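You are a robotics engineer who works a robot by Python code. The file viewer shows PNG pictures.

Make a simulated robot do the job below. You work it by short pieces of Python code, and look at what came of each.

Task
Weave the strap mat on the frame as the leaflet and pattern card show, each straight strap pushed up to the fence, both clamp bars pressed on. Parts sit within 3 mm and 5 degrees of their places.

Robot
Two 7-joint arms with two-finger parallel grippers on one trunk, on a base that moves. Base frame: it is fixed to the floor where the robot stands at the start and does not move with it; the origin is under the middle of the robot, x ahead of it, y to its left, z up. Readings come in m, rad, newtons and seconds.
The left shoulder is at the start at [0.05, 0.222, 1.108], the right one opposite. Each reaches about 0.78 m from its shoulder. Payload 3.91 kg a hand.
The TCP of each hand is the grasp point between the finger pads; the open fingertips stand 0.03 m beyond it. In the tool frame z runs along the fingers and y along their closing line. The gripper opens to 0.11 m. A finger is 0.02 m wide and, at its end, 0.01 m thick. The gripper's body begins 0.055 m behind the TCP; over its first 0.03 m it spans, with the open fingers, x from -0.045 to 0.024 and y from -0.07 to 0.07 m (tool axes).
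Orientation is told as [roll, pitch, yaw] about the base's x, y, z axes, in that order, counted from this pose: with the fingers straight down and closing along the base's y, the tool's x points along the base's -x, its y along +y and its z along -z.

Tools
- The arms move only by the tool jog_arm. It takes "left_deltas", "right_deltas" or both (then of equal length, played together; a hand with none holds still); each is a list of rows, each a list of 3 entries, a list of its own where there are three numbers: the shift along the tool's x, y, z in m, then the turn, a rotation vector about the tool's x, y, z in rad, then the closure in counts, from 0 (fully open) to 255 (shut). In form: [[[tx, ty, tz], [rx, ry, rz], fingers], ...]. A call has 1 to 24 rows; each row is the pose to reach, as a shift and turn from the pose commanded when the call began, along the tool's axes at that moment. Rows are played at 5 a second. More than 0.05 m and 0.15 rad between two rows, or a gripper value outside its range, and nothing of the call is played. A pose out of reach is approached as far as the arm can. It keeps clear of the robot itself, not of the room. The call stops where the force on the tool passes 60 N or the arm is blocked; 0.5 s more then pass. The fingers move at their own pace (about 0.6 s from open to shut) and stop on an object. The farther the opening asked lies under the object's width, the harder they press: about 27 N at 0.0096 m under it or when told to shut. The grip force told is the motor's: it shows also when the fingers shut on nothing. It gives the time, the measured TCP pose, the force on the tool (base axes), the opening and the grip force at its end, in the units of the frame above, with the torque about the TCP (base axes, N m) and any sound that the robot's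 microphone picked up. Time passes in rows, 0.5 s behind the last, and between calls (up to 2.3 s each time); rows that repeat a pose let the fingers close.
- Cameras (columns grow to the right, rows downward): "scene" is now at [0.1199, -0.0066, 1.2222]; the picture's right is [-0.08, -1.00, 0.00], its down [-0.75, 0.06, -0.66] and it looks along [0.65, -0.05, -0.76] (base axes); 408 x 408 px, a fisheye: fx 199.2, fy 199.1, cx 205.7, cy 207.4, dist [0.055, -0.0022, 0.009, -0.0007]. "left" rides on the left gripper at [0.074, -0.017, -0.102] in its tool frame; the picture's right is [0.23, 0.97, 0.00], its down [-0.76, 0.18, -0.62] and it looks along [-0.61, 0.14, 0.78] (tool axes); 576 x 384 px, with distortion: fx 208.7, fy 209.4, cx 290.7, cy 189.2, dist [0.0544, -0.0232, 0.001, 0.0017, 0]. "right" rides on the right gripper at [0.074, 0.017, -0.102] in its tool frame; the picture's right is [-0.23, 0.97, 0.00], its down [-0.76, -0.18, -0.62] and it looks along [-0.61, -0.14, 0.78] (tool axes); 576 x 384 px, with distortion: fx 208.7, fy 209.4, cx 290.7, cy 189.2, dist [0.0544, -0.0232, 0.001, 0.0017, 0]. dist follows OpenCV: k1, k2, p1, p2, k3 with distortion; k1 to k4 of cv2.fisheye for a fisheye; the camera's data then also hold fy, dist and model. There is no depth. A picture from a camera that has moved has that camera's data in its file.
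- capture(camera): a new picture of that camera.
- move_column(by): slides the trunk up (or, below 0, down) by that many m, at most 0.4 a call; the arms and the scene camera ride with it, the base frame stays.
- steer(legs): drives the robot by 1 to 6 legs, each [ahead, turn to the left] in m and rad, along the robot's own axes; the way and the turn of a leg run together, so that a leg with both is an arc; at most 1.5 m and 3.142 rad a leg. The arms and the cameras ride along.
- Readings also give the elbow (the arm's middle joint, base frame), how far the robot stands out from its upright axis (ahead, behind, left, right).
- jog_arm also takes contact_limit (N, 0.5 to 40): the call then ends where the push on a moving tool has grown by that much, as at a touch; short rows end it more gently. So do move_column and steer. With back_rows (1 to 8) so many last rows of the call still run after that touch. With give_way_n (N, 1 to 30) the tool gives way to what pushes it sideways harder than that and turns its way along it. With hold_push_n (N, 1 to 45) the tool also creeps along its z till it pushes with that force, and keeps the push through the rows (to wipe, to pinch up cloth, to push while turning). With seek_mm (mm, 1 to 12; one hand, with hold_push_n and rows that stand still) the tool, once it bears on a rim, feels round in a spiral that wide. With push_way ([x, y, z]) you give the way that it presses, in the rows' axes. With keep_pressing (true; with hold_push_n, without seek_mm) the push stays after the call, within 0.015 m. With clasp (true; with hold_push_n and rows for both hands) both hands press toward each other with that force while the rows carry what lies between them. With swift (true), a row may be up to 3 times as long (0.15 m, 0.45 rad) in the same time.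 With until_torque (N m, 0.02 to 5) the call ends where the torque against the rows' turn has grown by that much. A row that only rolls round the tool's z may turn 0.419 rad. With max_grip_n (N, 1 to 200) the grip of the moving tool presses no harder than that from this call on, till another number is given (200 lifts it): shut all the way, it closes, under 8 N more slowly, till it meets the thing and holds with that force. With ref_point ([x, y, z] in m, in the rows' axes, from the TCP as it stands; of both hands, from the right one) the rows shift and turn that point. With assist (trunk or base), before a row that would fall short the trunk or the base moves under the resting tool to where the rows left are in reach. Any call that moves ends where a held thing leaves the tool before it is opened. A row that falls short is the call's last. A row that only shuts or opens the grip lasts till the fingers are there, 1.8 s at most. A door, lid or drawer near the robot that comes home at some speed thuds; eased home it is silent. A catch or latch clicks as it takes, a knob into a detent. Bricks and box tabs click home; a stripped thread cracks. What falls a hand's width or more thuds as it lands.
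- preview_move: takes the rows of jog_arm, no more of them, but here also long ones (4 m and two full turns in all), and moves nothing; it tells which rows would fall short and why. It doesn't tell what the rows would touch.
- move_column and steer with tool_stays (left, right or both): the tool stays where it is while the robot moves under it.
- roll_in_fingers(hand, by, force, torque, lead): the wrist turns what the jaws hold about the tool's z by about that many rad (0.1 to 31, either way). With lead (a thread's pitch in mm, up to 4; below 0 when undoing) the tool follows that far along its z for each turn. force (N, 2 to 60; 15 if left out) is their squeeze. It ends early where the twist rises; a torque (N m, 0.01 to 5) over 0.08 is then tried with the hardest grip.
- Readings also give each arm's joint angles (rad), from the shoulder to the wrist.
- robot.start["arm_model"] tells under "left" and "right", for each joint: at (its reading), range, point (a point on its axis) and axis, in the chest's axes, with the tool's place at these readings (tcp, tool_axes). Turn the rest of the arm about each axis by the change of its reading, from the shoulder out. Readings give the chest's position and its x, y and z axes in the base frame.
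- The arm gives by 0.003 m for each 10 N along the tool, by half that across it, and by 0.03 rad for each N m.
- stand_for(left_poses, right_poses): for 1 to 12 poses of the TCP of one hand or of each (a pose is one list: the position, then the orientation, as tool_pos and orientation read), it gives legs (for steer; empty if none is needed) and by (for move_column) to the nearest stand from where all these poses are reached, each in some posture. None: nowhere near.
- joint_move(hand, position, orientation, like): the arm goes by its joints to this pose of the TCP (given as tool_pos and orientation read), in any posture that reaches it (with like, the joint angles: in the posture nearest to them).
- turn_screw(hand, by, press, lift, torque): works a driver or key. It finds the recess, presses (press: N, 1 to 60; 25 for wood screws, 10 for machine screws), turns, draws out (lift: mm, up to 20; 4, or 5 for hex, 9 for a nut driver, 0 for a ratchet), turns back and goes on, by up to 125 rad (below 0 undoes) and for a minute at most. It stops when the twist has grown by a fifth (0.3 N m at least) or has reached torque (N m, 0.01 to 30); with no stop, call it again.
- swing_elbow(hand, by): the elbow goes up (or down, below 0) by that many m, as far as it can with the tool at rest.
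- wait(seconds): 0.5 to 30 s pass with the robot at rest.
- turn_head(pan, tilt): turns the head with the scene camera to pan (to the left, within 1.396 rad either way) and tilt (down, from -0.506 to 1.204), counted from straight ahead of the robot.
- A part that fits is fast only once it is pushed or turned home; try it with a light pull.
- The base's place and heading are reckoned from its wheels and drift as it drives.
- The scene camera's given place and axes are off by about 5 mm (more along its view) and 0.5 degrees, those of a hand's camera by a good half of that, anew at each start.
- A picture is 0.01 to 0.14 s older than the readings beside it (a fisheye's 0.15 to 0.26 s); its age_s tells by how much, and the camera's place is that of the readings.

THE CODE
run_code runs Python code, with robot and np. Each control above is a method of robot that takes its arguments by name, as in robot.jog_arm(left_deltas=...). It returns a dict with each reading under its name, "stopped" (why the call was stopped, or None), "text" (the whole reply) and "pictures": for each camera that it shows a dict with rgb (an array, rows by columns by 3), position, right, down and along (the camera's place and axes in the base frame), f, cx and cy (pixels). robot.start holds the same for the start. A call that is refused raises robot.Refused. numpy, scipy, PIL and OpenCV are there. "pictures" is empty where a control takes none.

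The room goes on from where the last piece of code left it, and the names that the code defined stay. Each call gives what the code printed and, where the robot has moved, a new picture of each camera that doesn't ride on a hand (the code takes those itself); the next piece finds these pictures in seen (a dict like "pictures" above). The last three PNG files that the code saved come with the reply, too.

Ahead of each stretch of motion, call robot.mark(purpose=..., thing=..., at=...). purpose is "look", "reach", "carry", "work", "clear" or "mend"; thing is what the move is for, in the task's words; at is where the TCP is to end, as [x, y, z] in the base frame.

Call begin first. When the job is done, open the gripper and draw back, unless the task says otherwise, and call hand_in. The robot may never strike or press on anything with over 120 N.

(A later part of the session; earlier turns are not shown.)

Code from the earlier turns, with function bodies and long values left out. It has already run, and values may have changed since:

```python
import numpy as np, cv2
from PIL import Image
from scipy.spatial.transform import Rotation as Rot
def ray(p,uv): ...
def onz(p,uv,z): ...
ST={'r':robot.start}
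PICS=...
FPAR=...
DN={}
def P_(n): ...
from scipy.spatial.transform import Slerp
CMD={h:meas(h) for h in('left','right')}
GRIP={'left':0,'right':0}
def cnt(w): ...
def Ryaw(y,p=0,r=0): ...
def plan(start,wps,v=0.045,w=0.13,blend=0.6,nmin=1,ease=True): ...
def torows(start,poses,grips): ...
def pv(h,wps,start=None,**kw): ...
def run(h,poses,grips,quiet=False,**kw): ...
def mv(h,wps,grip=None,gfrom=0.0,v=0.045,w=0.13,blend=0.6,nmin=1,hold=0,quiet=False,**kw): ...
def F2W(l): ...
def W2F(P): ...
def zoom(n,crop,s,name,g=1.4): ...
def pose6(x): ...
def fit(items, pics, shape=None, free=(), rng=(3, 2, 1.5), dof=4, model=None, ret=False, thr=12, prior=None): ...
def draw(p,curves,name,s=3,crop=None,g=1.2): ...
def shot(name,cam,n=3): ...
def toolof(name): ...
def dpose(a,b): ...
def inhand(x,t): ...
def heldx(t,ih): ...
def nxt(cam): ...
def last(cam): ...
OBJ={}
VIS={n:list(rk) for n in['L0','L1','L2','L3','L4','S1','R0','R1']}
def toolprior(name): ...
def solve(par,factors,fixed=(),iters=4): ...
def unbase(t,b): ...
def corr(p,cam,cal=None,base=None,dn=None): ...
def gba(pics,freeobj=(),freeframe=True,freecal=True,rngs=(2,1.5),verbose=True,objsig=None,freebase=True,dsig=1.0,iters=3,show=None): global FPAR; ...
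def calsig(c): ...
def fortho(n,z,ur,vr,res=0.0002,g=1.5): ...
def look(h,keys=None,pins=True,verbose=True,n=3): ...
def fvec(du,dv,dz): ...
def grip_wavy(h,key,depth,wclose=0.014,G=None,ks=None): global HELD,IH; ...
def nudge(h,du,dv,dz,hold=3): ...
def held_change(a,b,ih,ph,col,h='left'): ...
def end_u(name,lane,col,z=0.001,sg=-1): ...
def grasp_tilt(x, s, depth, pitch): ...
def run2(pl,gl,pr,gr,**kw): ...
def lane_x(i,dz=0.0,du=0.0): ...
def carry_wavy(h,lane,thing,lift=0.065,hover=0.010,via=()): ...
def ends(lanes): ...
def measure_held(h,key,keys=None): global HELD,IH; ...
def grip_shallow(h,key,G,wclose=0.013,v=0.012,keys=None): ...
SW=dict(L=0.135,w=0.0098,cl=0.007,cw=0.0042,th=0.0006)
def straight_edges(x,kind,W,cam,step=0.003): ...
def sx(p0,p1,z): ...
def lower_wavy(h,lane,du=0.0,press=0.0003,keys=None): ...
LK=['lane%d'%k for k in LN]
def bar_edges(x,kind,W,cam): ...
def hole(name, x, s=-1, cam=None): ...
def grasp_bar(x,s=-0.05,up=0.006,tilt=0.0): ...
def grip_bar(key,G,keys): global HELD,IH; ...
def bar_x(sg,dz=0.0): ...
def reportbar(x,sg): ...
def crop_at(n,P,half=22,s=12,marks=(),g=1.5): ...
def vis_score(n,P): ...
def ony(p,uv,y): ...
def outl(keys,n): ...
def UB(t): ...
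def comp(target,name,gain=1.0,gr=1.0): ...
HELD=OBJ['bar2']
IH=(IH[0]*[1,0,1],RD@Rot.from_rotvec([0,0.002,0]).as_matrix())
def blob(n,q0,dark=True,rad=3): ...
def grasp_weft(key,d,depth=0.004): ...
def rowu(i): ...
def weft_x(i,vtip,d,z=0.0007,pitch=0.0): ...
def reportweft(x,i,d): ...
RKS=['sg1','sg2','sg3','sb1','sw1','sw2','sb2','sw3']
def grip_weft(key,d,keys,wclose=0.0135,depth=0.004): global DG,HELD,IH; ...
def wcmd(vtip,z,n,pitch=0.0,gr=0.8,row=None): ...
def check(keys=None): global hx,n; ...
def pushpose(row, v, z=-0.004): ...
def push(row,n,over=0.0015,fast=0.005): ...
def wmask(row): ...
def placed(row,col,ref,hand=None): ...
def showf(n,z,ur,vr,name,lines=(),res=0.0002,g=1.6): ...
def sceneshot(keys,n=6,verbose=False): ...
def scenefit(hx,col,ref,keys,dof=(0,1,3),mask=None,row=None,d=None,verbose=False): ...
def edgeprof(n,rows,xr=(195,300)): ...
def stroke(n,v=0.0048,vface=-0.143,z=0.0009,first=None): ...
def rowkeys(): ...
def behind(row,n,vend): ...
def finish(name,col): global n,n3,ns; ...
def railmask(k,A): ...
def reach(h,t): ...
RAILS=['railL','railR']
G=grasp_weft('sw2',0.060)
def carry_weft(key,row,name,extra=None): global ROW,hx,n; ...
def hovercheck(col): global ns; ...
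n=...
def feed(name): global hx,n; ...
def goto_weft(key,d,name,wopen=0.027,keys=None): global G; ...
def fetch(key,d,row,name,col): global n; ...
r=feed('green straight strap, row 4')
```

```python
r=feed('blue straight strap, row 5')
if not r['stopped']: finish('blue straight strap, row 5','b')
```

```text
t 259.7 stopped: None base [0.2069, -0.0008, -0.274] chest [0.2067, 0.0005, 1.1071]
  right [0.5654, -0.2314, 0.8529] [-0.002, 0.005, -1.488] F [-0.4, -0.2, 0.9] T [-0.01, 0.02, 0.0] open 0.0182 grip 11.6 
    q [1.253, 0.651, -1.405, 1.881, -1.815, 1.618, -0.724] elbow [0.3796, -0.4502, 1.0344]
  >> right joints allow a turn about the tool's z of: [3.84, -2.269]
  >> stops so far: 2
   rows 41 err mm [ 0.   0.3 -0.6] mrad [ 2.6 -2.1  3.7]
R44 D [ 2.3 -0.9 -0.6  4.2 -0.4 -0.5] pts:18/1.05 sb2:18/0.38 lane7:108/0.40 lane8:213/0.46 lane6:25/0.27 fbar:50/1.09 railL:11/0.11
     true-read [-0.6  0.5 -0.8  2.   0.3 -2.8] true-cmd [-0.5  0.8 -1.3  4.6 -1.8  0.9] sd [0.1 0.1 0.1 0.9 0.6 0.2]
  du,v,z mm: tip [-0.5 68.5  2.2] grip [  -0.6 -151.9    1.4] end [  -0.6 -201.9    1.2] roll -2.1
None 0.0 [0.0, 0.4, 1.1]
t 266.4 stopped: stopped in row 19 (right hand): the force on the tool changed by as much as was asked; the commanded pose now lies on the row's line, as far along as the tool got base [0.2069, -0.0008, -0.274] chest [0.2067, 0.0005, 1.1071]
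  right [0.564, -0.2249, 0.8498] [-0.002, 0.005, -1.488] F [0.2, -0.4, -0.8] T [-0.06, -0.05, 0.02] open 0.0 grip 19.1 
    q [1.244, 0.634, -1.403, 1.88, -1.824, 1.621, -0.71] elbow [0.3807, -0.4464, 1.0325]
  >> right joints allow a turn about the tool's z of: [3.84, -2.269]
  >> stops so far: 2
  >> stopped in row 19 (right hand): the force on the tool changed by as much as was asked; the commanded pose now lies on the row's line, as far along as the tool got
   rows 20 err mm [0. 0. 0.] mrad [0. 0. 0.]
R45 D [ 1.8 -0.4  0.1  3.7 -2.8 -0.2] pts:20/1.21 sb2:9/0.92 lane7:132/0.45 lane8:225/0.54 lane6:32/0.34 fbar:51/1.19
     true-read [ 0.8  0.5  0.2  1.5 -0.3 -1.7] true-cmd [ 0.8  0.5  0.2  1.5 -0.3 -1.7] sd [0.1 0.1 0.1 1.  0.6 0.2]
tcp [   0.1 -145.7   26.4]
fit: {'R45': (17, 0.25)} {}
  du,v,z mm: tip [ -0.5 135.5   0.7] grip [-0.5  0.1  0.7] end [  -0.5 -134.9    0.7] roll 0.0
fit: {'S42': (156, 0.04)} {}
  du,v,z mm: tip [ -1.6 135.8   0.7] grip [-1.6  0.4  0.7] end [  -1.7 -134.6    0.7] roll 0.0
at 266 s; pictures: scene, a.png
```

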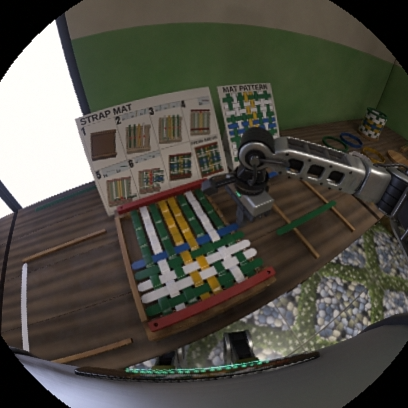

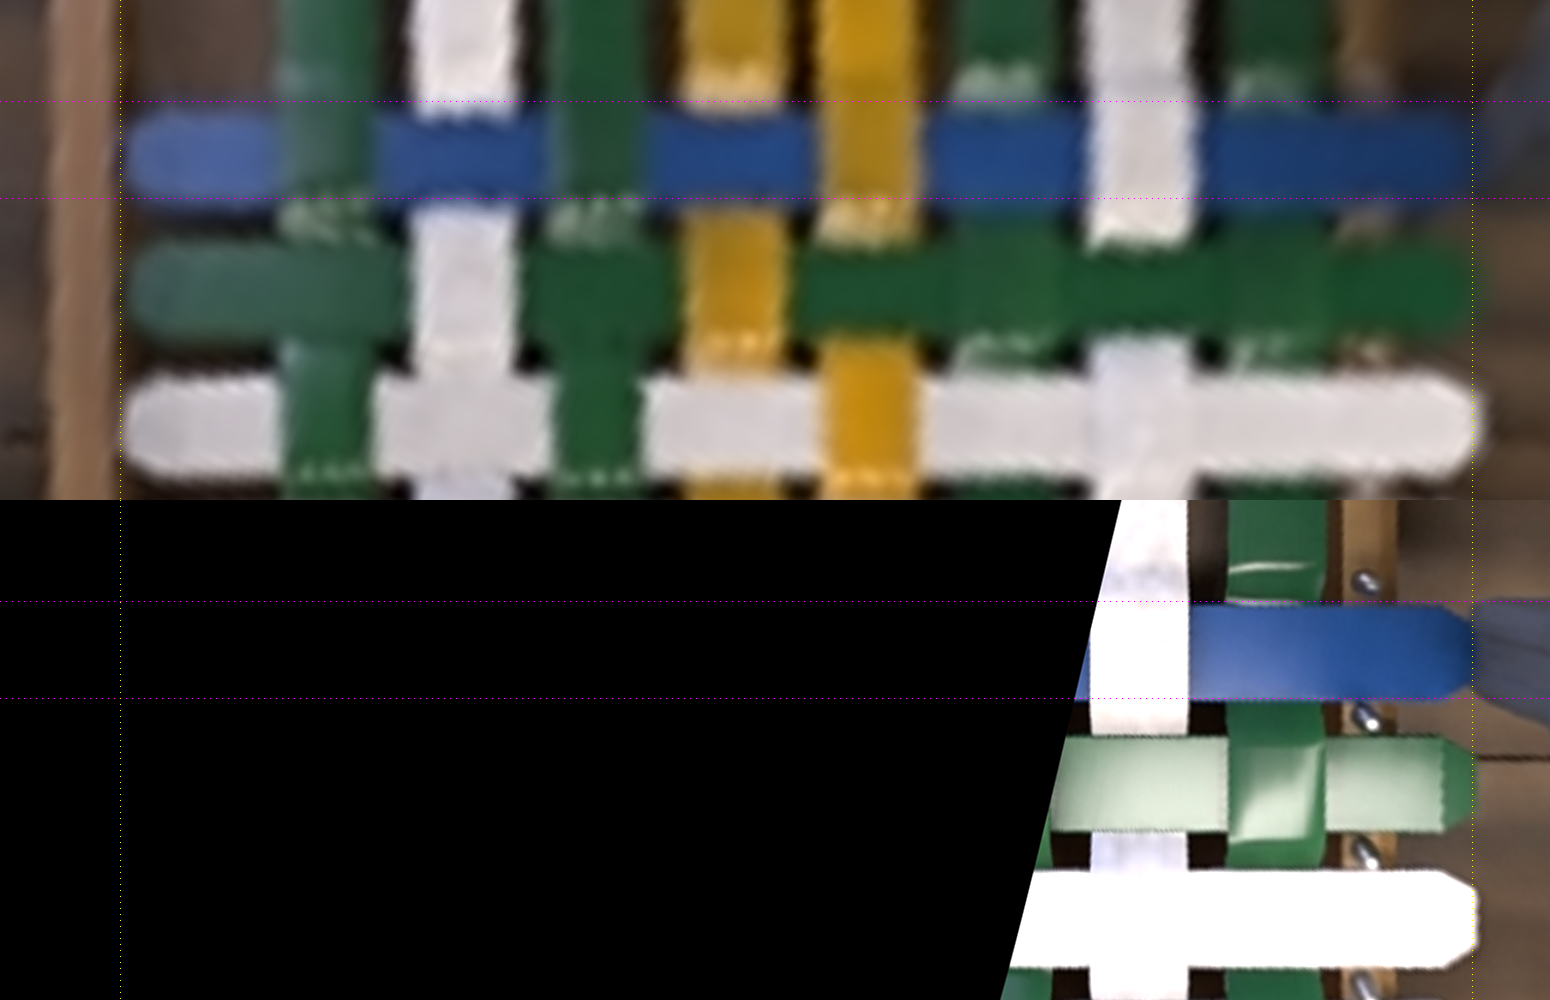

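```python
def grasp_flat(key,s=0.0,yaw=None,up=0.0):
    x=OBJ[key][0]; c,R=pose6(x); y=x[3] if yaw is None else yaw
    p=c+R@np.array([s,0,0]); p[2]=TZ+0.030+up; return p,Ryaw(y)
TZ=0.7798
G=grasp_flat('sw4',0.0,OBJ['sw4'][0][3]+np.pi); g=UB(G)
wl=[(g[0]+[-0.008,0.002,0.04],g[1]),(g[0]+[0,0,0.012],g[1],0.018)]
c0=CMD['right']; wr=[(c0[0]+fvec(0,-0.02,0),c0[1],0.02),(np.array([0.66,-0.44,0.865]),c0[1])]
pv('left',[(w[0],w[1]) for w in wl]+[g]); pv('right',[(w[0],w[1]) for w in wr])
pl=plan(CMD['left'],wl,v=0.03); pr=plan(c0,wr); pl+=[pl[-1]]*2
robot.mark(purpose='reach',thing='white straight strap on the left',at=list(map(float,g[0])))
r=run2(pl,[cnt(0.028)]*len(pl),pr,[255.0]*2+[cnt(0.027)]*(len(pr)-2))
n=look('left',['sw4'],pins=False); print('aim',dpose(toolof(n),G))
draw(P_(n),outl(['sw4'],n),'a.png',2,None,1.2)
```

```text
every row is in reach
every row is in reach
t 268.3 stopped: None base [0.2069, -0.0008, -0.274] chest [0.2061, -0.0, 1.1074]
  left [0.5322, 0.3939, 0.8209] [0.003, -0.004, -3.036] F [0.8, -0.5, 0.1] T [-0.02, 0.02, -0.01] open 0.0283 grip 0.1 
    q [1.358, 2.007, -1.798, 2.178, -1.738, 1.176, 0.578] elbow [0.2873, 0.4961, 1.1243]
  right [0.6612, -0.4381, 0.8663] [-0.005, 0.008, -1.486] F [0.6, 0.2, 0.2] T [0.01, 0.0, -0.01] open 0.0271 grip 0.1 
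    q [1.351, 0.693, -1.344, 1.124, -1.752, 1.578, -1.518] elbow [0.3756, -0.4587, 1.0585]
  >> left joints allow a turn about the tool's z of: [3.491, -2.443]
  >> right joints allow a turn about the tool's z of: [4.538, -1.396]
  >> stops so far: 2
   left rows 9 err [-0.5  0.  -0.9 -3.4  3.7 -2.9]
   right rows 9 err [1.2 1.9 1.3 2.7 3.2 2. ]
L63 D [ 0.6  1.6  0.3  1.3  0.8 -1.8] sw4:114/0.13
     true-read [-0.8  1.1  0.5  0.9 -0.8 -0.1] true-cmd [-1.3  1.1 -0.4 -2.5  2.8 -3. ] sd [0.6 0.2 0.3 1.3 1.4 0.7]
aim [-1.3  1.1 11.6 -2.5  2.8 -3. ]
at 268 s; pictures: scene, a.png
```

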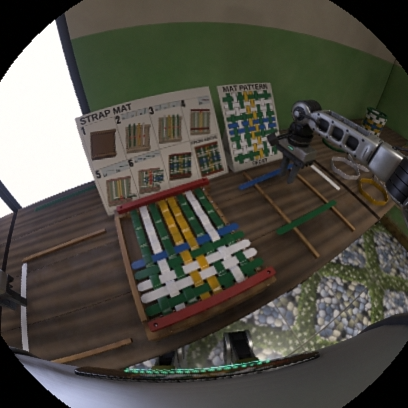

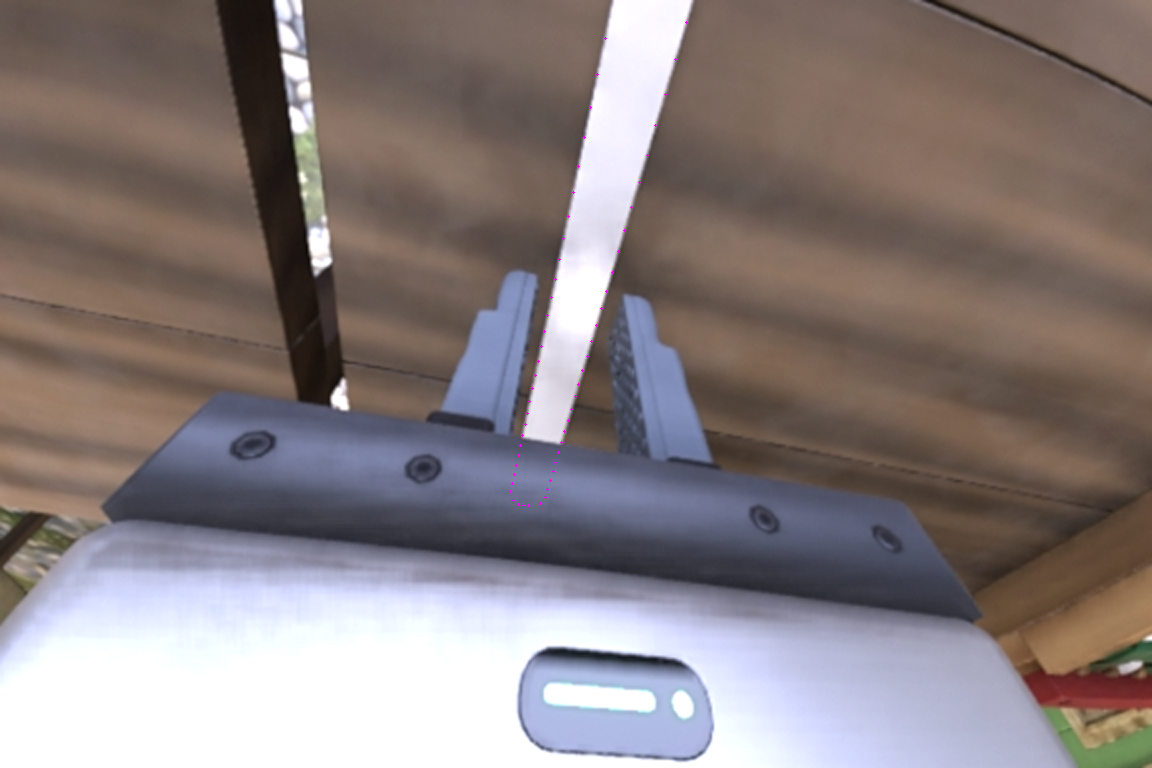

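```python
def touch_down(h,G,n):
    C=comp(G,n,0.9,0.7); c0=CMD[h]
    A=(C[0]+[0,0,0.0025],C[1]); B=(C[0]-[0,0,0.0025],C[1])
    poses=plan(c0,[A],v=0.0048,ease=False)+plan(A,[B],v=0.0009,ease=False)+[B]
    return run(h,poses,[GRIP[h]]*len(poses),contact_limit=2.5)
r=touch_down('left',G,n)
n=look('left',['sw4'],pins=False); print('aim',dpose(toolof(n),G))
zoom(n,(220,90,360,230),7,'a.png',1.1)
```

```text
t 270.4 stopped: stopped in row 8 (left hand): the force on the tool changed by as much as was asked; the commanded pose now lies on the row's line, as far along as the tool got base [0.2069, -0.0008, -0.274] chest [0.2061, -0.0001, 1.1074]
  left [0.5346, 0.3925, 0.8102] [0.003, -0.002, -3.038] F [-0.2, -0.8, 0.5] T [0.02, -0.01, 0.03] open 0.0283 grip 0.2 
    q [1.344, 1.979, -1.826, 2.161, -1.759, 1.138, 0.592] elbow [0.2968, 0.498, 1.1236]
  >> left joints allow a turn about the tool's z of: [3.491, -2.443]
  >> stops so far: 2
  >> stopped in row 8 (left hand): the force on the tool changed by as much as was asked; the commanded pose now lies on the row's line, as far along as the tool got
   rows 9 err mm [0. 0. 0.] mrad [0. 0. 0.]
L64 D [ 0.2  2.4  0.8  1.9  0.1 -3.1] sw4:101/0.13
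     true-read [-0.6  1.6  0.4  1.1 -0.1  0.3] true-cmd [-0.6  1.6  0.4  1.1 -0.1  0.3] sd [0.6 0.2 0.3 1.3 1.4 0.7]
aim [ 1.3  0.2  0.8 -2.   1.6 -4.6]
at 270 s; pictures: scene, a.png
```

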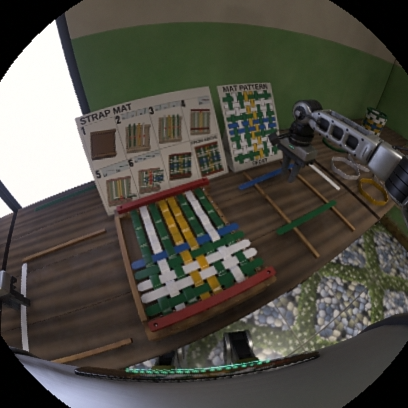

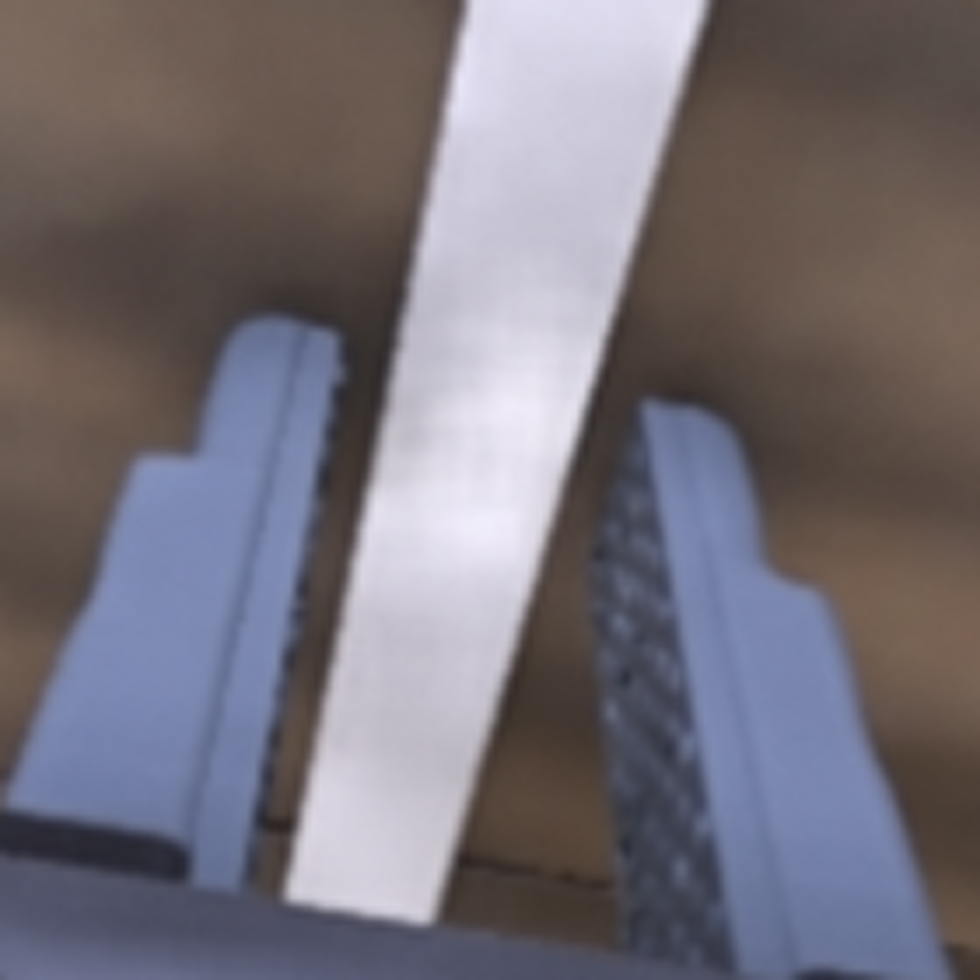

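```python
def pinch(h,key,keys=()):
    global HELD,IH
    c0=CMD[h]; C=(c0[0]-[0,0,0.0004],c0[1])
    r=run(h,[C]*3,[GRIP[h],cnt(0.013),cnt(0.013)])
    HELD=OBJ[key]; OBJ['held']=[HELD[0].copy(),HELD[1],HELD[2]]
    n0=last(h); n=nxt(h); shot(n,h,3); DN[n]=toolprior(n)/2; VIS[n]=list(keys)+['held']
    al=abs(np.cos(HELD[0][3]))>0.7
    gba([n],['held'],freeframe=False,freecal=False,freebase=False,objsig={'held':([0.0003,0.002] if al else [0.002,0.0003])+[0.0001,0.02,0.0002,0.0002]},rngs=(4,2,1.5)); VIS[n].remove('held')
    t=toolof(n); x=OBJ['held'][0].copy(); print('moved',np.round((x-HELD[0])*1000,1)); IH=inhand(x,t); print('in hand',IH[0],Rot.from_matrix(IH[1]).as_rotvec()); return n
n=pinch('left','sw4')
if abs(ST['r']['left_opening']-0.018)<0.0012:
    c0=CMD['left']; robot.mark(purpose='carry',thing='white straight strap on the left',at=list(map(float,F2W([rowu(9),-0.05,0.035]))))
    r=mv('left',[(c0[0]+[0,0,0.016],c0[1])],v=0.012,hold=0)
    n2=nxt('left'); shot(n2,'left',3)
    Image.fromarray(np.clip(np.hstack([cv2.resize(PICS[k][0]['rgbf'][0:230,235:355],None,fx=5,fy=5,interpolation=cv2.INTER_CUBIC) for k in(n,n2)]),0,255).astype(np.uint8)).save('a.png')
```

```text
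t 271.3 stopped: None base [0.2069, -0.0008, -0.274] chest [0.206, -0.0001, 1.1075]
  left [0.5344, 0.3925, 0.8101] [-0.001, -0.001, -3.03] F [-0.1, -0.2, 1.8] T [-0.05, 0.03, 0.0] open 0.0181 grip 13.5 
    q [1.342, 1.979, -1.826, 2.164, -1.765, 1.136, 0.604] elbow [0.2968, 0.498, 1.1236]
  >> left joints allow a turn about the tool's z of: [3.491, -2.443]
  >> stops so far: 2
   rows 3 err mm [-0.2  0.   0.3] mrad [ 4.1 -0.6  8. ]
L65 D [ 0.2  0.7  1.1  1.2  1.8 -0.8] held:63/0.14
     true-read [ 0.  -0.5  0.3 -1.2 -1.7  0.6] true-cmd [-0.2 -0.5  0.6  2.9 -2.3  8.6] sd [0.6 0.5 0.3 1.4 1.4 1.4]
held [0.5336 0.3905 0.7812 0.1075 0.     0.    ] frame [  5.3 471.1 -42.5] [27.6  0.   0. ] sd [0.3 0.6 0.1 1.8 0.2 0.2]
moved [ 0.  -2.1 -0.   1.4  0.   0. ]
in hand [-0.0017 -0.      0.0292] [-3.1412 -0.0036 -0.0009]
t 272.1 stopped: None base [0.2069, -0.0008, -0.274] chest [0.206, -0.0, 1.1074]
  left [0.5344, 0.3925, 0.8262] [-0.001, 0.0, -3.03] F [0.0, -0.5, 0.5] T [0.0, 0.0, 0.01] open 0.0181 grip 13.9 
    q [1.347, 2.007, -1.77, 2.187, -1.733, 1.189, 0.588] elbow [0.2874, 0.4948, 1.1275]
  >> left joints allow a turn about the tool's z of: [3.491, -2.443]
  >> stops so far: 2
   rows 2 err mm [-0.2  0.   0.4] mrad [ 4.2 -1.6  8. ]
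at 272 s; pictures: scene, a.png
```

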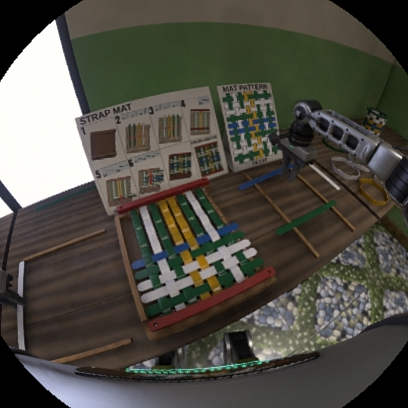

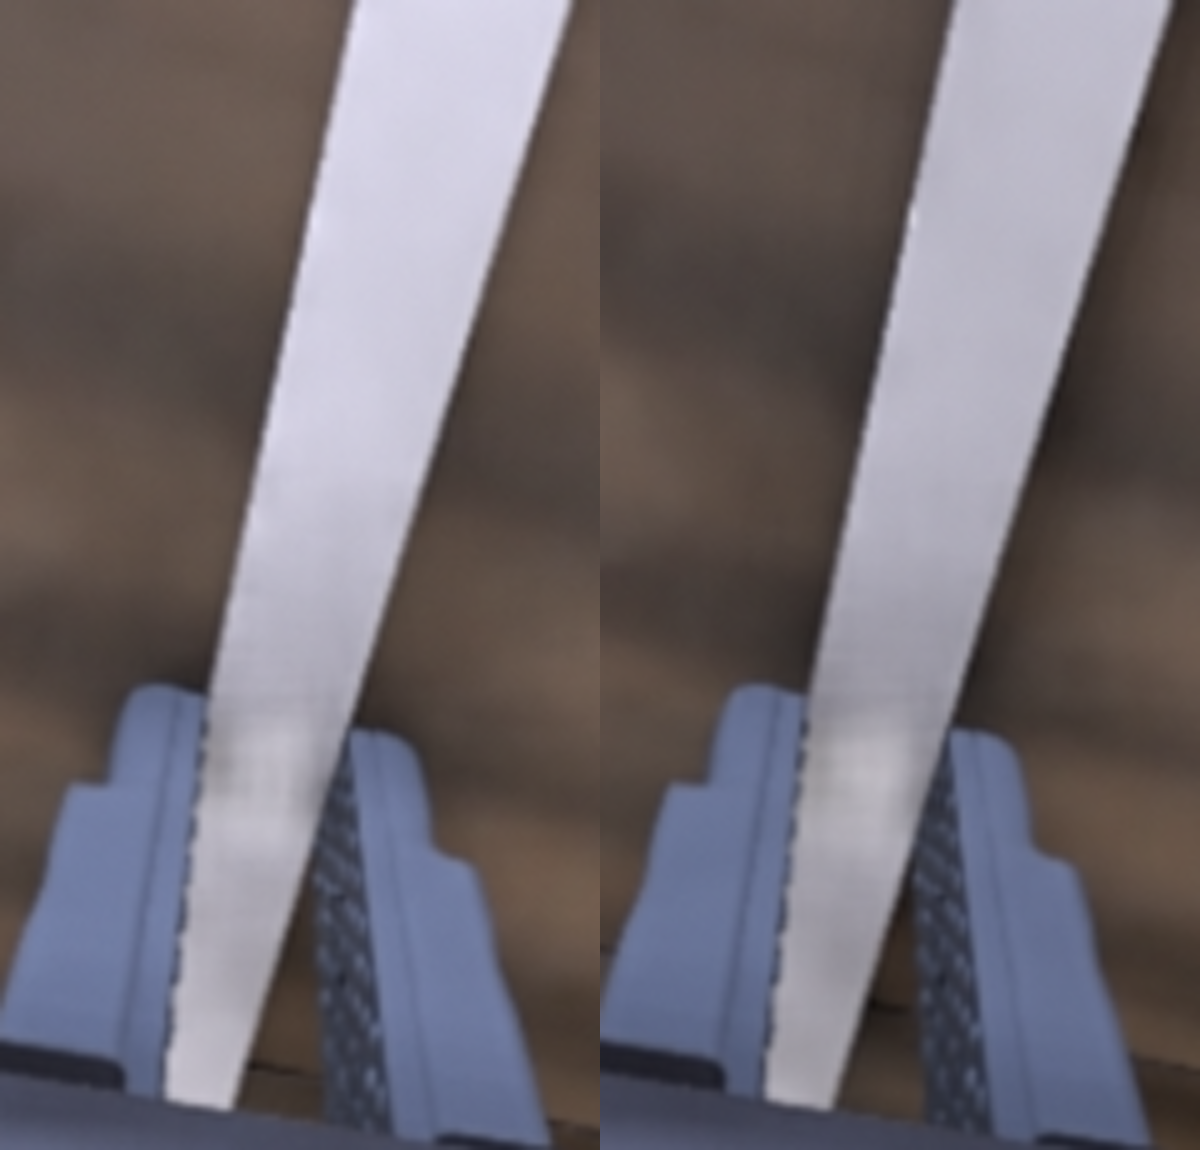

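```python
def park_pose(row,z=0.0056): return F2W([rowu(row),-0.05,z+IH[0][2]]),Ryaw(FPAR['yaw']+np.pi/2)
T=park_pose(9); tt=UB(T); c0=CMD['left']
wps=[(c0[0]+[0.005,-0.02,0.04],Ryaw(3.15),0.03),(np.array([0.60,0.15,0.888]),Ryaw(2.3)),(tt[0]+[-0.004,0.035,0.024],tt[1]),(tt[0]+[0,0,0.008],tt[1],0.018)]
pv('left',[(w[0],w[1]) for w in wps]+[tt])
r=mv('left',wps,hold=2,v=0.04)
n=look('left',LK); print('aim',dpose(toolof(n),T))
zoom(n,(0,0,576,384),2,'a.png',1.2)
```

```text
every row is in reach
t 276.2 stopped: None base [0.2069, -0.0008, -0.274] chest [0.2064, 0.001, 1.1091]
  left [0.667, -0.1205, 0.8645] [-0.005, -0.001, 1.656] F [-0.6, 0.2, 0.3] T [0.0, 0.01, -0.03] open 0.0181 grip 13.7 
    q [1.445, 0.209, -1.571, 1.37, -1.691, 1.524, -0.047] elbow [0.6113, 0.1632, 1.0721]
  >> left joints allow a turn about the tool's z of: [2.967, -2.967]
  >> stops so far: 2
   rows 20 err mm [ 2.3 -0.3 -2. ] mrad [ 1.4 -4.9  2.8]
L67 D [ 1.1  0.1  0.8 -1.  -0.8 -1.3] pts:12/4.89 lane5:160/0.46 lane7:243/0.29 lane8:190/0.47 lane6:157/0.56 lane4:66/0.54
     true-read [ 0.7  0.4  1.4  1.1 -2.2 -1.4] true-cmd [ 3.   0.1 -0.5  2.5 -7.1  1.4] sd [0.2 0.1 0.2 1.1 0.7 0.3]
aim [ 3.   0.1  7.5  2.5 -7.1  1.4]
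at 276 s; pictures: scene, a.png
```

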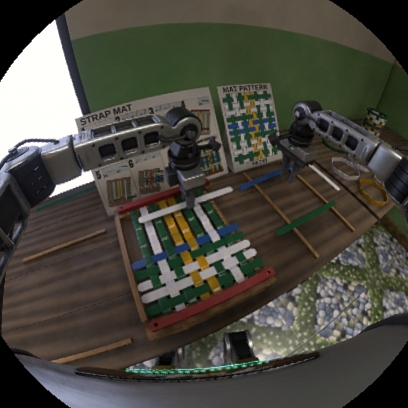

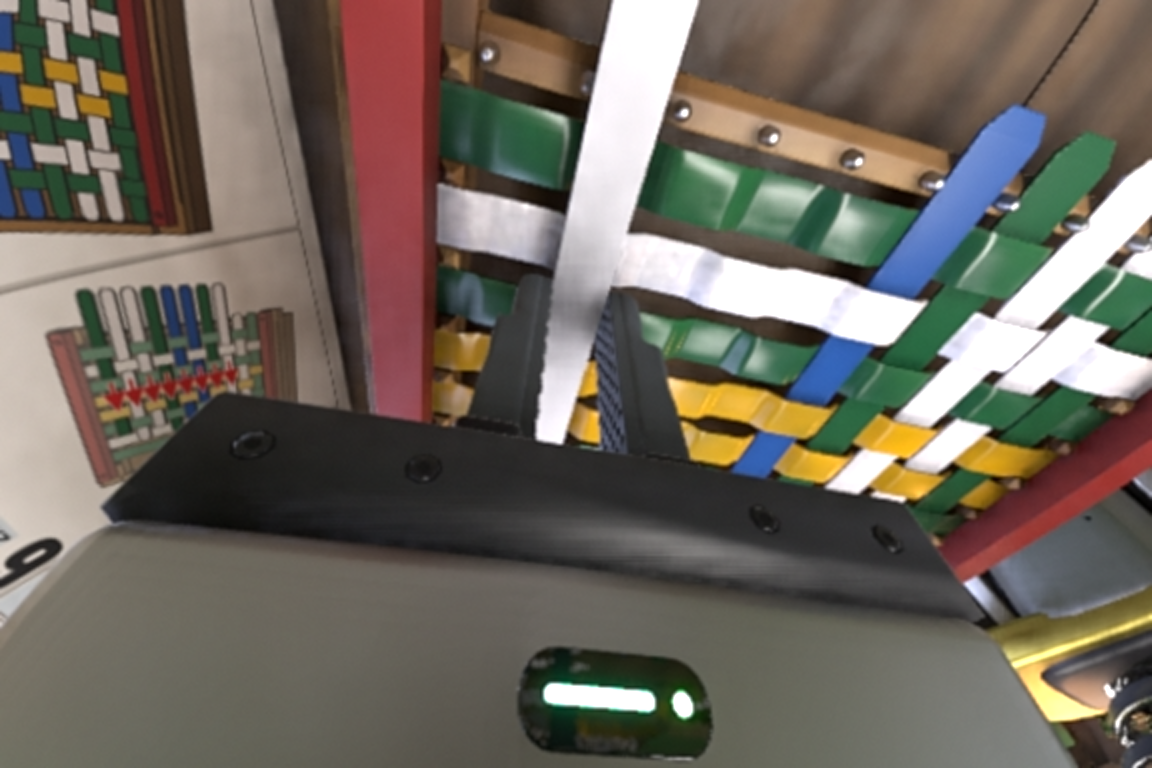

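```python
C=comp(T,n,0.9,0.7)
r=mv('left',[C],v=0.005,hold=2,blend=0.4)
n=look('left',LK,pins=False); print('aim',dpose(toolof(n),T)); hx=heldx(toolof(n),IH); print(np.round(W2F(hx[:3])*1000,1),hx[3:])
for n_,q in(('L56',(175,0)),('L56',(282,398)),('L54',(65,0)),('L54',(205,395))): print(np.round(onz(P_(n_),np.array(q)/2,0.780),3))
ims=[np.clip(cv2.resize(PICS[k][0]['rgbf'][0:220,0:220],None,fx=4,fy=4,interpolation=cv2.INTER_CUBIC)*1.5,0,255).astype(np.uint8) for k in('S0','S4')]
Image.fromarray(np.hstack(ims)).save('a.png'); print(P_('S0')['position'],P_('S4')['position'])
```

```text
t 277.4 stopped: None base [0.2069, -0.0008, -0.274] chest [0.2064, 0.001, 1.1091]
  left [0.6653, -0.1187, 0.8583] [-0.005, -0.001, 1.656] F [0.6, 0.1, 1.1] T [0.01, 0.05, -0.01] open 0.0181 grip 13.6 
    q [1.433, 0.211, -1.578, 1.375, -1.7, 1.511, -0.038] elbow [0.6074, 0.1616, 1.0696]
  >> left joints allow a turn about the tool's z of: [2.967, -2.967]
  >> stops so far: 2
   rows 5 err mm [ 3.3  1.6 -0.6] mrad [ 3.1 -9.8  3.8]
L68 D [ 0.7 -1.5  2.  -1.1 -1.7 -1.4] lane5:163/0.45 lane7:238/0.31 lane8:189/0.36 lane6:143/0.49 lane4:47/0.64
     true-read [-0.2 -1.5  0.5 -0.9 -1.4 -0.7] true-cmd [  3.1   0.1  -0.1   2.2 -11.3   3.1] sd [0.2 0.1 0.1 1.1 0.7 0.3]
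aim [ 0.4  0.   0.3  0.5 -6.3  2.1]
[ 95.3 -48.3   5.9] [-1.491   0.0006  0.0067]
[0.956 0.229 0.78 ]
[0.945 0.379 0.78 ]
[0.954 0.227 0.78 ]
[0.939 0.427 0.78 ]
[ 0.1241 -0.0053  1.2233] [ 0.327  -0.0048  1.2231]
at 277 s; pictures: scene, a.png
```

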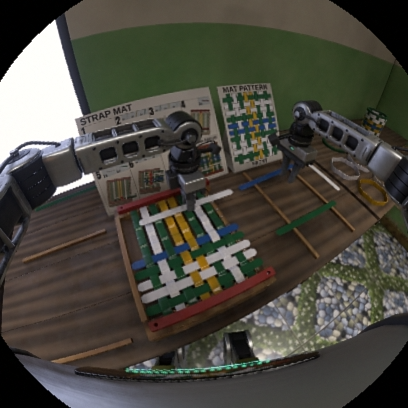

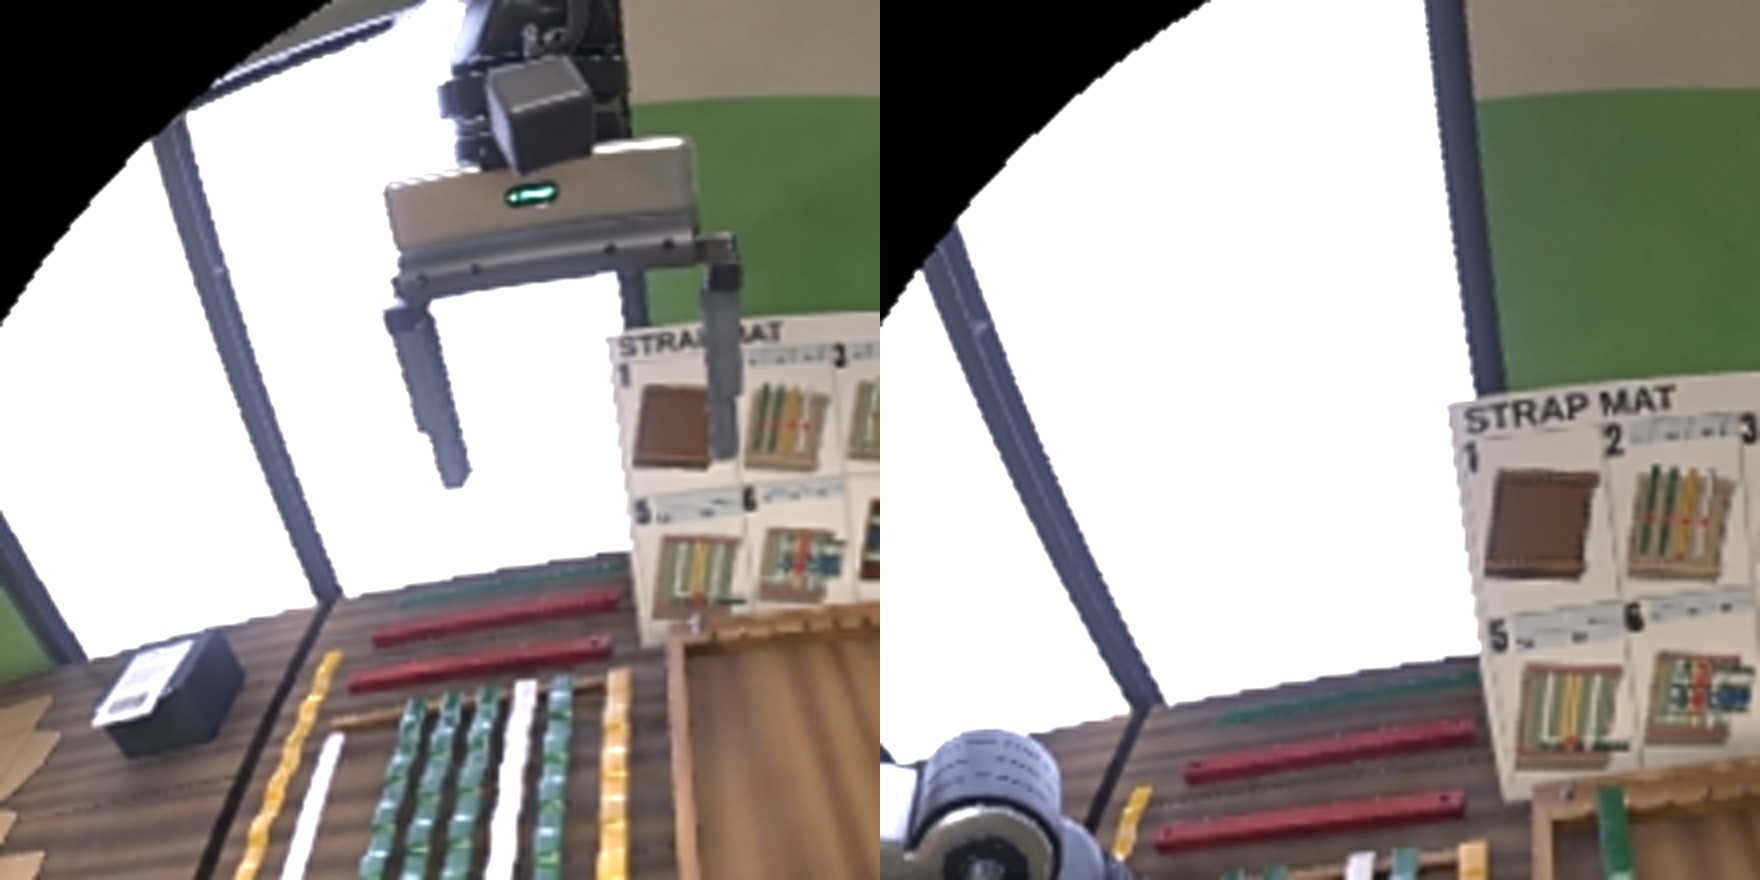

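```python
def tri2(obs):
    A=np.zeros((3,3)); b=np.zeros(3)
    for p,q in obs:
        v=ray(p,np.array(q,float)); v/=np.linalg.norm(v); M=np.eye(3)-np.outer(v,v); A+=M; b+=M@p['position']
    return np.linalg.solve(A,b)
f=lambda q:(np.array(q)+0.5)/4-0.5
print('handle',tri2([(P_('S0'),f((220,272))),(P_('S4'),f((100,325)))]))
# mullion as a vertical line: intersect bearings
def bearing(p,q): v=ray(p,f(q)); return p['position'][:2],v[:2]/np.linalg.norm(v[:2])
for a,b in(((328,592),(268,700)),((250,380),(170,490)),((634,300),(608,360))):
    (p0,d0),(p1,d1)=bearing(P_('S0'),a),bearing(P_('S4'),b); t=np.linalg.solve(np.stack([d0,-d1],1),p1-p0); print('mullion',p0+t[0]*d0)
```

```text
handle [0.9734 0.5333 1.1737]
mullion [0.9858 0.5535]
mullion [1.0092 0.5631]
mullion [1.0255 0.1132]
at 277 s; pictures: none, as the robot has not moved
```

```python
xw=hx.copy(); xw[2]-=0.0006; xw[3]+=np.pi; xw[4:]=0; OBJ['pw']=[xw,'s','w']
xs4=OBJ['sg4'][0]; a=np.array([np.cos(xs4[3]),np.sin(xs4[3]),0]); nn=np.array([a[1],-a[0],0]); PHI=0.5
RL=Rot.from_rotvec(-PHI*a).as_matrix()@Ryaw(xs4[3])
def rake(dist,up):
    e=xs4[:3]+nn*dist; e[2]=TZ+up; return e-RL@np.array([0,0.0105,0.030]),RL
S=rake(0.0097+0.011,0.010); s=UB(S); c0=CMD['left']; print(s[0],RL[:,2])
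wps=[(c0[0]+[0,0,0.018],c0[1],0.016),(c0[0]+[0.005,0.04,0.036],c0[1]),(np.array([0.705,0.20,0.895]),Ryaw(1.654)),(np.array([0.80,0.29,0.865]),Slerp([0,1],Rot.from_matrix([Ryaw(1.654),s[1]]))(0.6).as_matrix()),(s[0]+[-0.008,0,0.02],s[1]),(s[0],s[1],0.016)]
t=pv('left',[(w[0],w[1]) for w in wps]+[UB(rake(0.02,-0.002)),UB(rake(-0.056,0))])['text']
if 'every row' in t:
    robot.mark(purpose='clear',thing='white straight strap on the mat',at=list(map(float,c0[0]+[0,0,0.03])))
    pl=plan(c0,wps)
    r=run('left',[c0]+pl[:3],[cnt(0.026)]*4,quiet=True); print(r['stopped'])
    robot.mark(purpose='reach',thing='green straight strap on the left',at=list(map(float,UB(rake(0.0207,0))[0])))
    r=run('left',pl[3:]+[pl[-1]]*2,[255.0]*(len(pl)-1))
    n=look('left',['sg4'],pins=False); print('aim',dpose(toolof(n),S))
    draw(P_(n),outl(['sg4'],n),'a.png',2,None,1.3)
```

```text
[0.9243 0.2879 0.8212] [ 0.4778  0.0397 -0.8776]
every row is in reach
None
t 282.3 stopped: None base [0.2069, -0.0008, -0.274] chest [0.2061, 0.002, 1.1061]
  left [0.9222, 0.291, 0.8217] [-0.501, -0.001, 1.662] F [-0.9, 0.3, 0.2] T [-0.02, 0.02, 0.0] open 0.0001 grip 20.0 
    q [1.309, 0.894, -1.531, 0.963, -1.878, 0.902, -1.016] elbow [0.5623, 0.3584, 1.0576]
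  >> left joints allow a turn about the tool's z of: [1.92, -4.014]
  >> stops so far: 2
   rows 16 err mm [-2.1  3.1  0.5] mrad [ 1.1 -0.9  5.8]
L69 D [-0.7 -0.  -0.1  0.1 -1.4  0.4] 
     true-read [ 0.6 -0.   0.  -0.1  1.4 -0.4] true-cmd [-1.6  3.1  0.6  1.   0.5  5.4] sd [0.6 0.6 0.6 1.4 1.4 1.4]
aim [-1.6  3.1  0.6  1.   0.5  5.4]
at 282 s; pictures: scene, a.png
```

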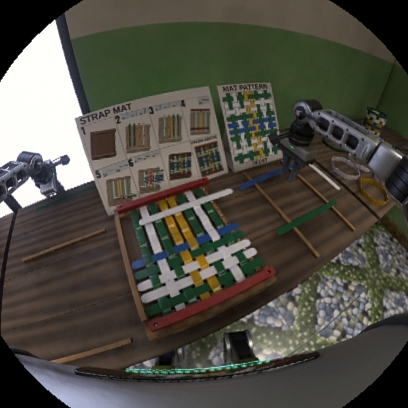

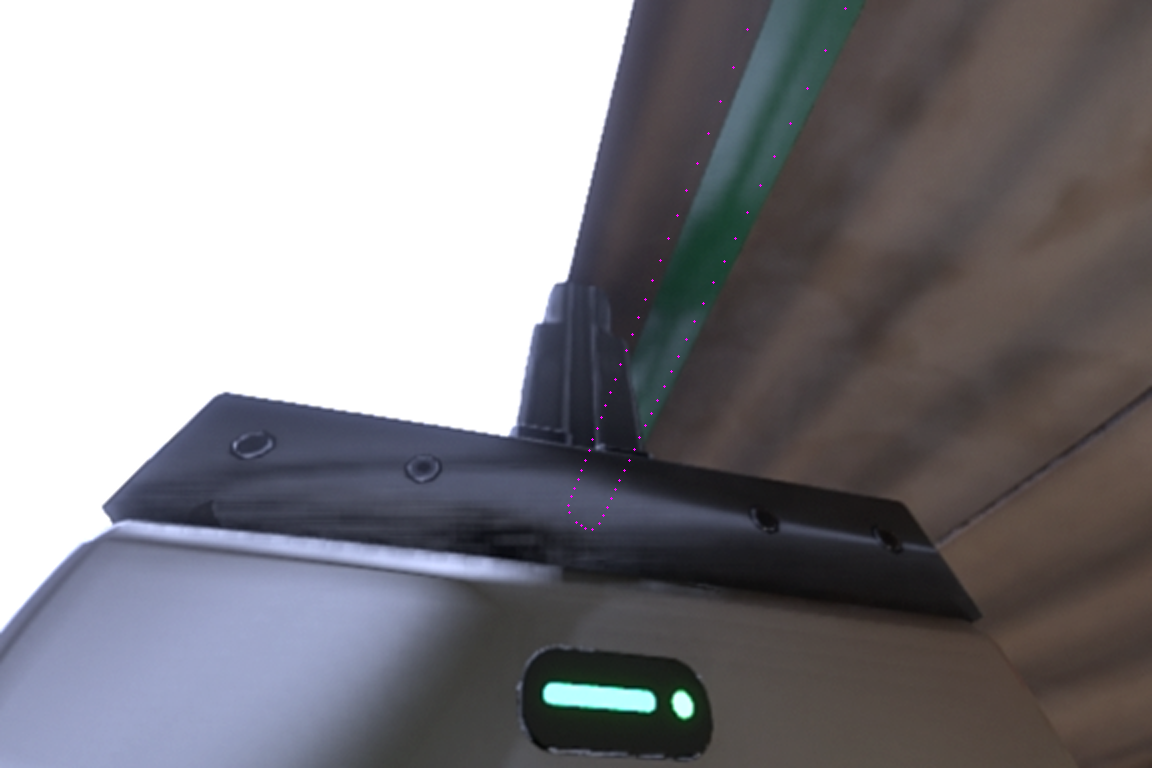

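```python
x=OBJ['sg4'][0].copy(); x[0]-=0.003; x[2]=0.781
X,_=fit({'h':[x,'s','g']},['L69'],shape=SW,dof=[0,2,3],model=straight_edges,rng=(6,3,1.5),prior=[0.004,0.004,0.003,0.02,0.01,0.01]); print(X)
for k in('L54','L56','L57'):
    X2,_=fit({'h':[x,'s','g']},[k],shape=SW,dof=[0,3],model=straight_edges,rng=(6,3,1.5)); print(k,X2)
OBJ['sg4'][0]=X['h'].copy(); OBJ['sg4'][0][2]=0.781
for k in('L54','L55','L56'): VIS[k]=['bar2','sg4']
gba(['L54','L55','L56','L69','S4','S1'],['sg4'],freeframe=False,freecal=False,freebase=False,rngs=(3,2,1.5),objsig={'sg4':[.004,.003,.001,.01,.0002,.0002]},show=['L54','L56','L69'])
draw(P_('L69'),outl(['sg4'],'L69'),'a.png',4,(240,0,460,260),1.4)
```

```text
fit: {'L69': (69, 0.03)} {}
{'h': array([0.9063, 0.2843, 0.7782, 1.6542, 0.    , 0.    ])}
fit: {'L54': (138, 0.29)} {}
L54 {'h': array([0.9074, 0.2843, 0.781 , 1.6545, 0.    , 0.    ])}
fit: {'L56': (103, 0.26)} {}
L56 {'h': array([0.9081, 0.2843, 0.781 , 1.6554, 0.    , 0.    ])}
fit: {'L57': (95, 0.25)} {}
L57 {'h': array([0.9088, 0.2843, 0.781 , 1.6533, 0.    , 0.    ])}
L54 D [-0.4 -0.4 -0.   0.   0.1  1. ] bar2:123/0.08 sg4:139/0.26
     true-read [-0.7  0.3  0.3 -0.  -0.1 -0.4] true-cmd [-1.1  0.8  0.1 -5.2  2.5  8.6] sd [0.2 0.6 0.4 1.2 1.1 0.8]
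L56 D [ 1.4 -0.3 -0.2  0.6 -0.7 -0.4] bar2:121/0.41 sg4:105/0.22
     true-read [ 0.3  0.4  1.5 -0.2 -1.7 -0.4] true-cmd [ 0.1  0.2  0.3  0.7 -0.6 -3.4] sd [0.2 0.6 0.2 1.2 1.3 0.6]
L69 D [ 1.9  0.2 -0.2  0.4 -3.6  0.1] sg4:72/0.21
     true-read [ 3.3  0.2 -0.1  0.1 -0.7 -0.7] true-cmd [ 1.2  3.3  0.5  1.2 -1.6  5. ] sd [0.2 0.6 0.4 1.4 1.3 1. ]
sg4 [0.9091 0.284  0.7788 1.6542 0.     0.    ] frame [371.1 335.  -44.9] [1574.2    0.     0. ] sd [0.2 1.2 0.3 0.7 0.2 0.2]
at 282 s; pictures: a.png
```

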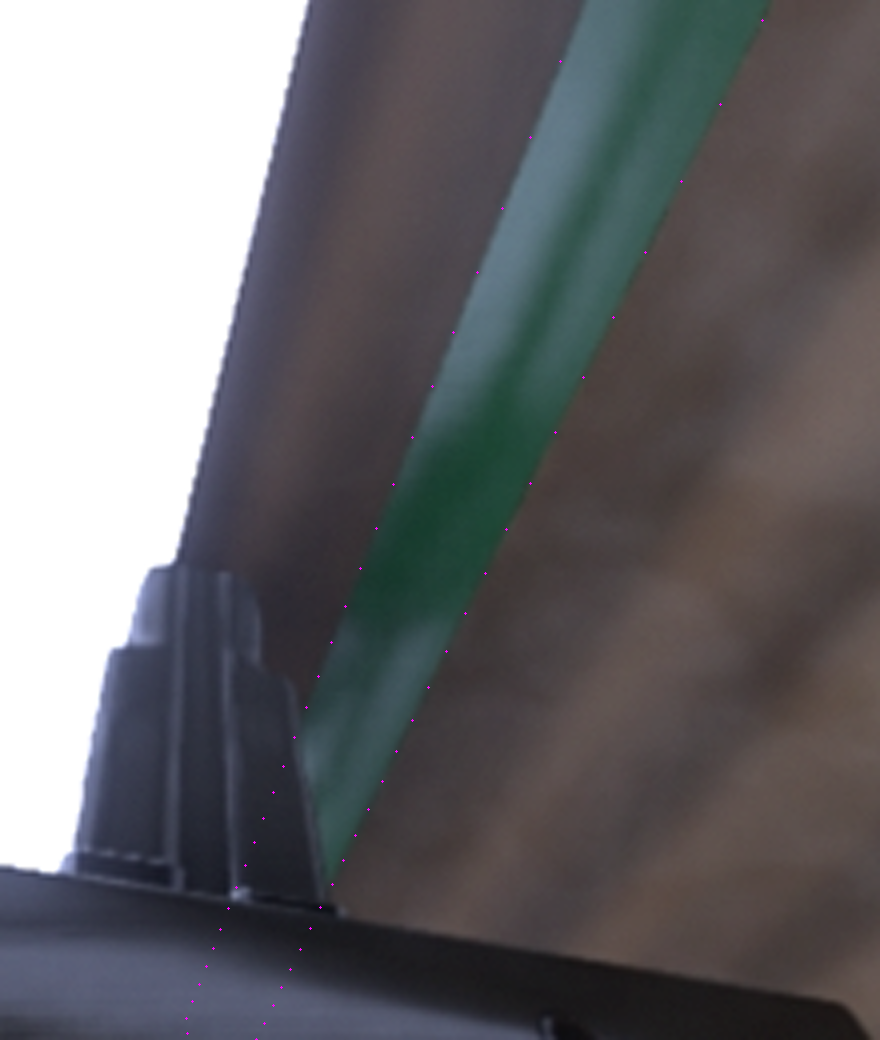

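```python
c0=CMD['left']; A=(c0[0]+[0,-0.002,-0.008],c0[1]); B=(c0[0]+[0,-0.002,-0.016],c0[1])
poses=plan(c0,[A],v=0.004,ease=False)+plan(A,[B],v=0.001,ease=False)+[B]
r=run('left',poses,[255.0]*len(poses),contact_limit=2.5)
n=look('left',['sg4'],pins=False); t=toolof(n); print('corner',t[0]+t[1]@[0,0.0105,0.03])
zoom(n,(240,0,460,260),4,'a.png',1.4)
```

```text
t 284.7 stopped: stopped in row 9 (left hand): the force on the tool changed by as much as was asked; the commanded pose now lies on the row's line, as far along as the tool got base [0.2069, -0.0008, -0.274] chest [0.206, 0.002, 1.106]
  left [0.923, 0.2886, 0.8108] [-0.501, 0.0, 1.664] F [0.0, 0.4, 0.9] T [0.0, 0.0, 0.02] open 0.0001 grip 19.9 
    q [1.29, 0.876, -1.532, 0.942, -1.881, 0.88, -1.011] elbow [0.5629, 0.3563, 1.0497]
  >> left joints allow a turn about the tool's z of: [1.92, -4.014]
  >> stops so far: 2
  >> stopped in row 9 (left hand): the force on the tool changed by as much as was asked; the commanded pose now lies on the row's line, as far along as the tool got
   rows 12 err mm [0. 0. 0.] mrad [0. 0. 0.]
L70 D [ 1.8 -0.4  0.3 -0.6 -2.6  1.9] sg4:47/0.28
     true-read [ 2.8  0.9 -0.5  0.9 -0.8 -1.1] true-cmd [ 2.8  0.9 -0.5  0.9 -0.8 -1.1] sd [0.2 0.6 0.4 1.4 1.3 1. ]
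corner [0.9316 0.2877 0.7789]
at 285 s; pictures: scene, a.png
```

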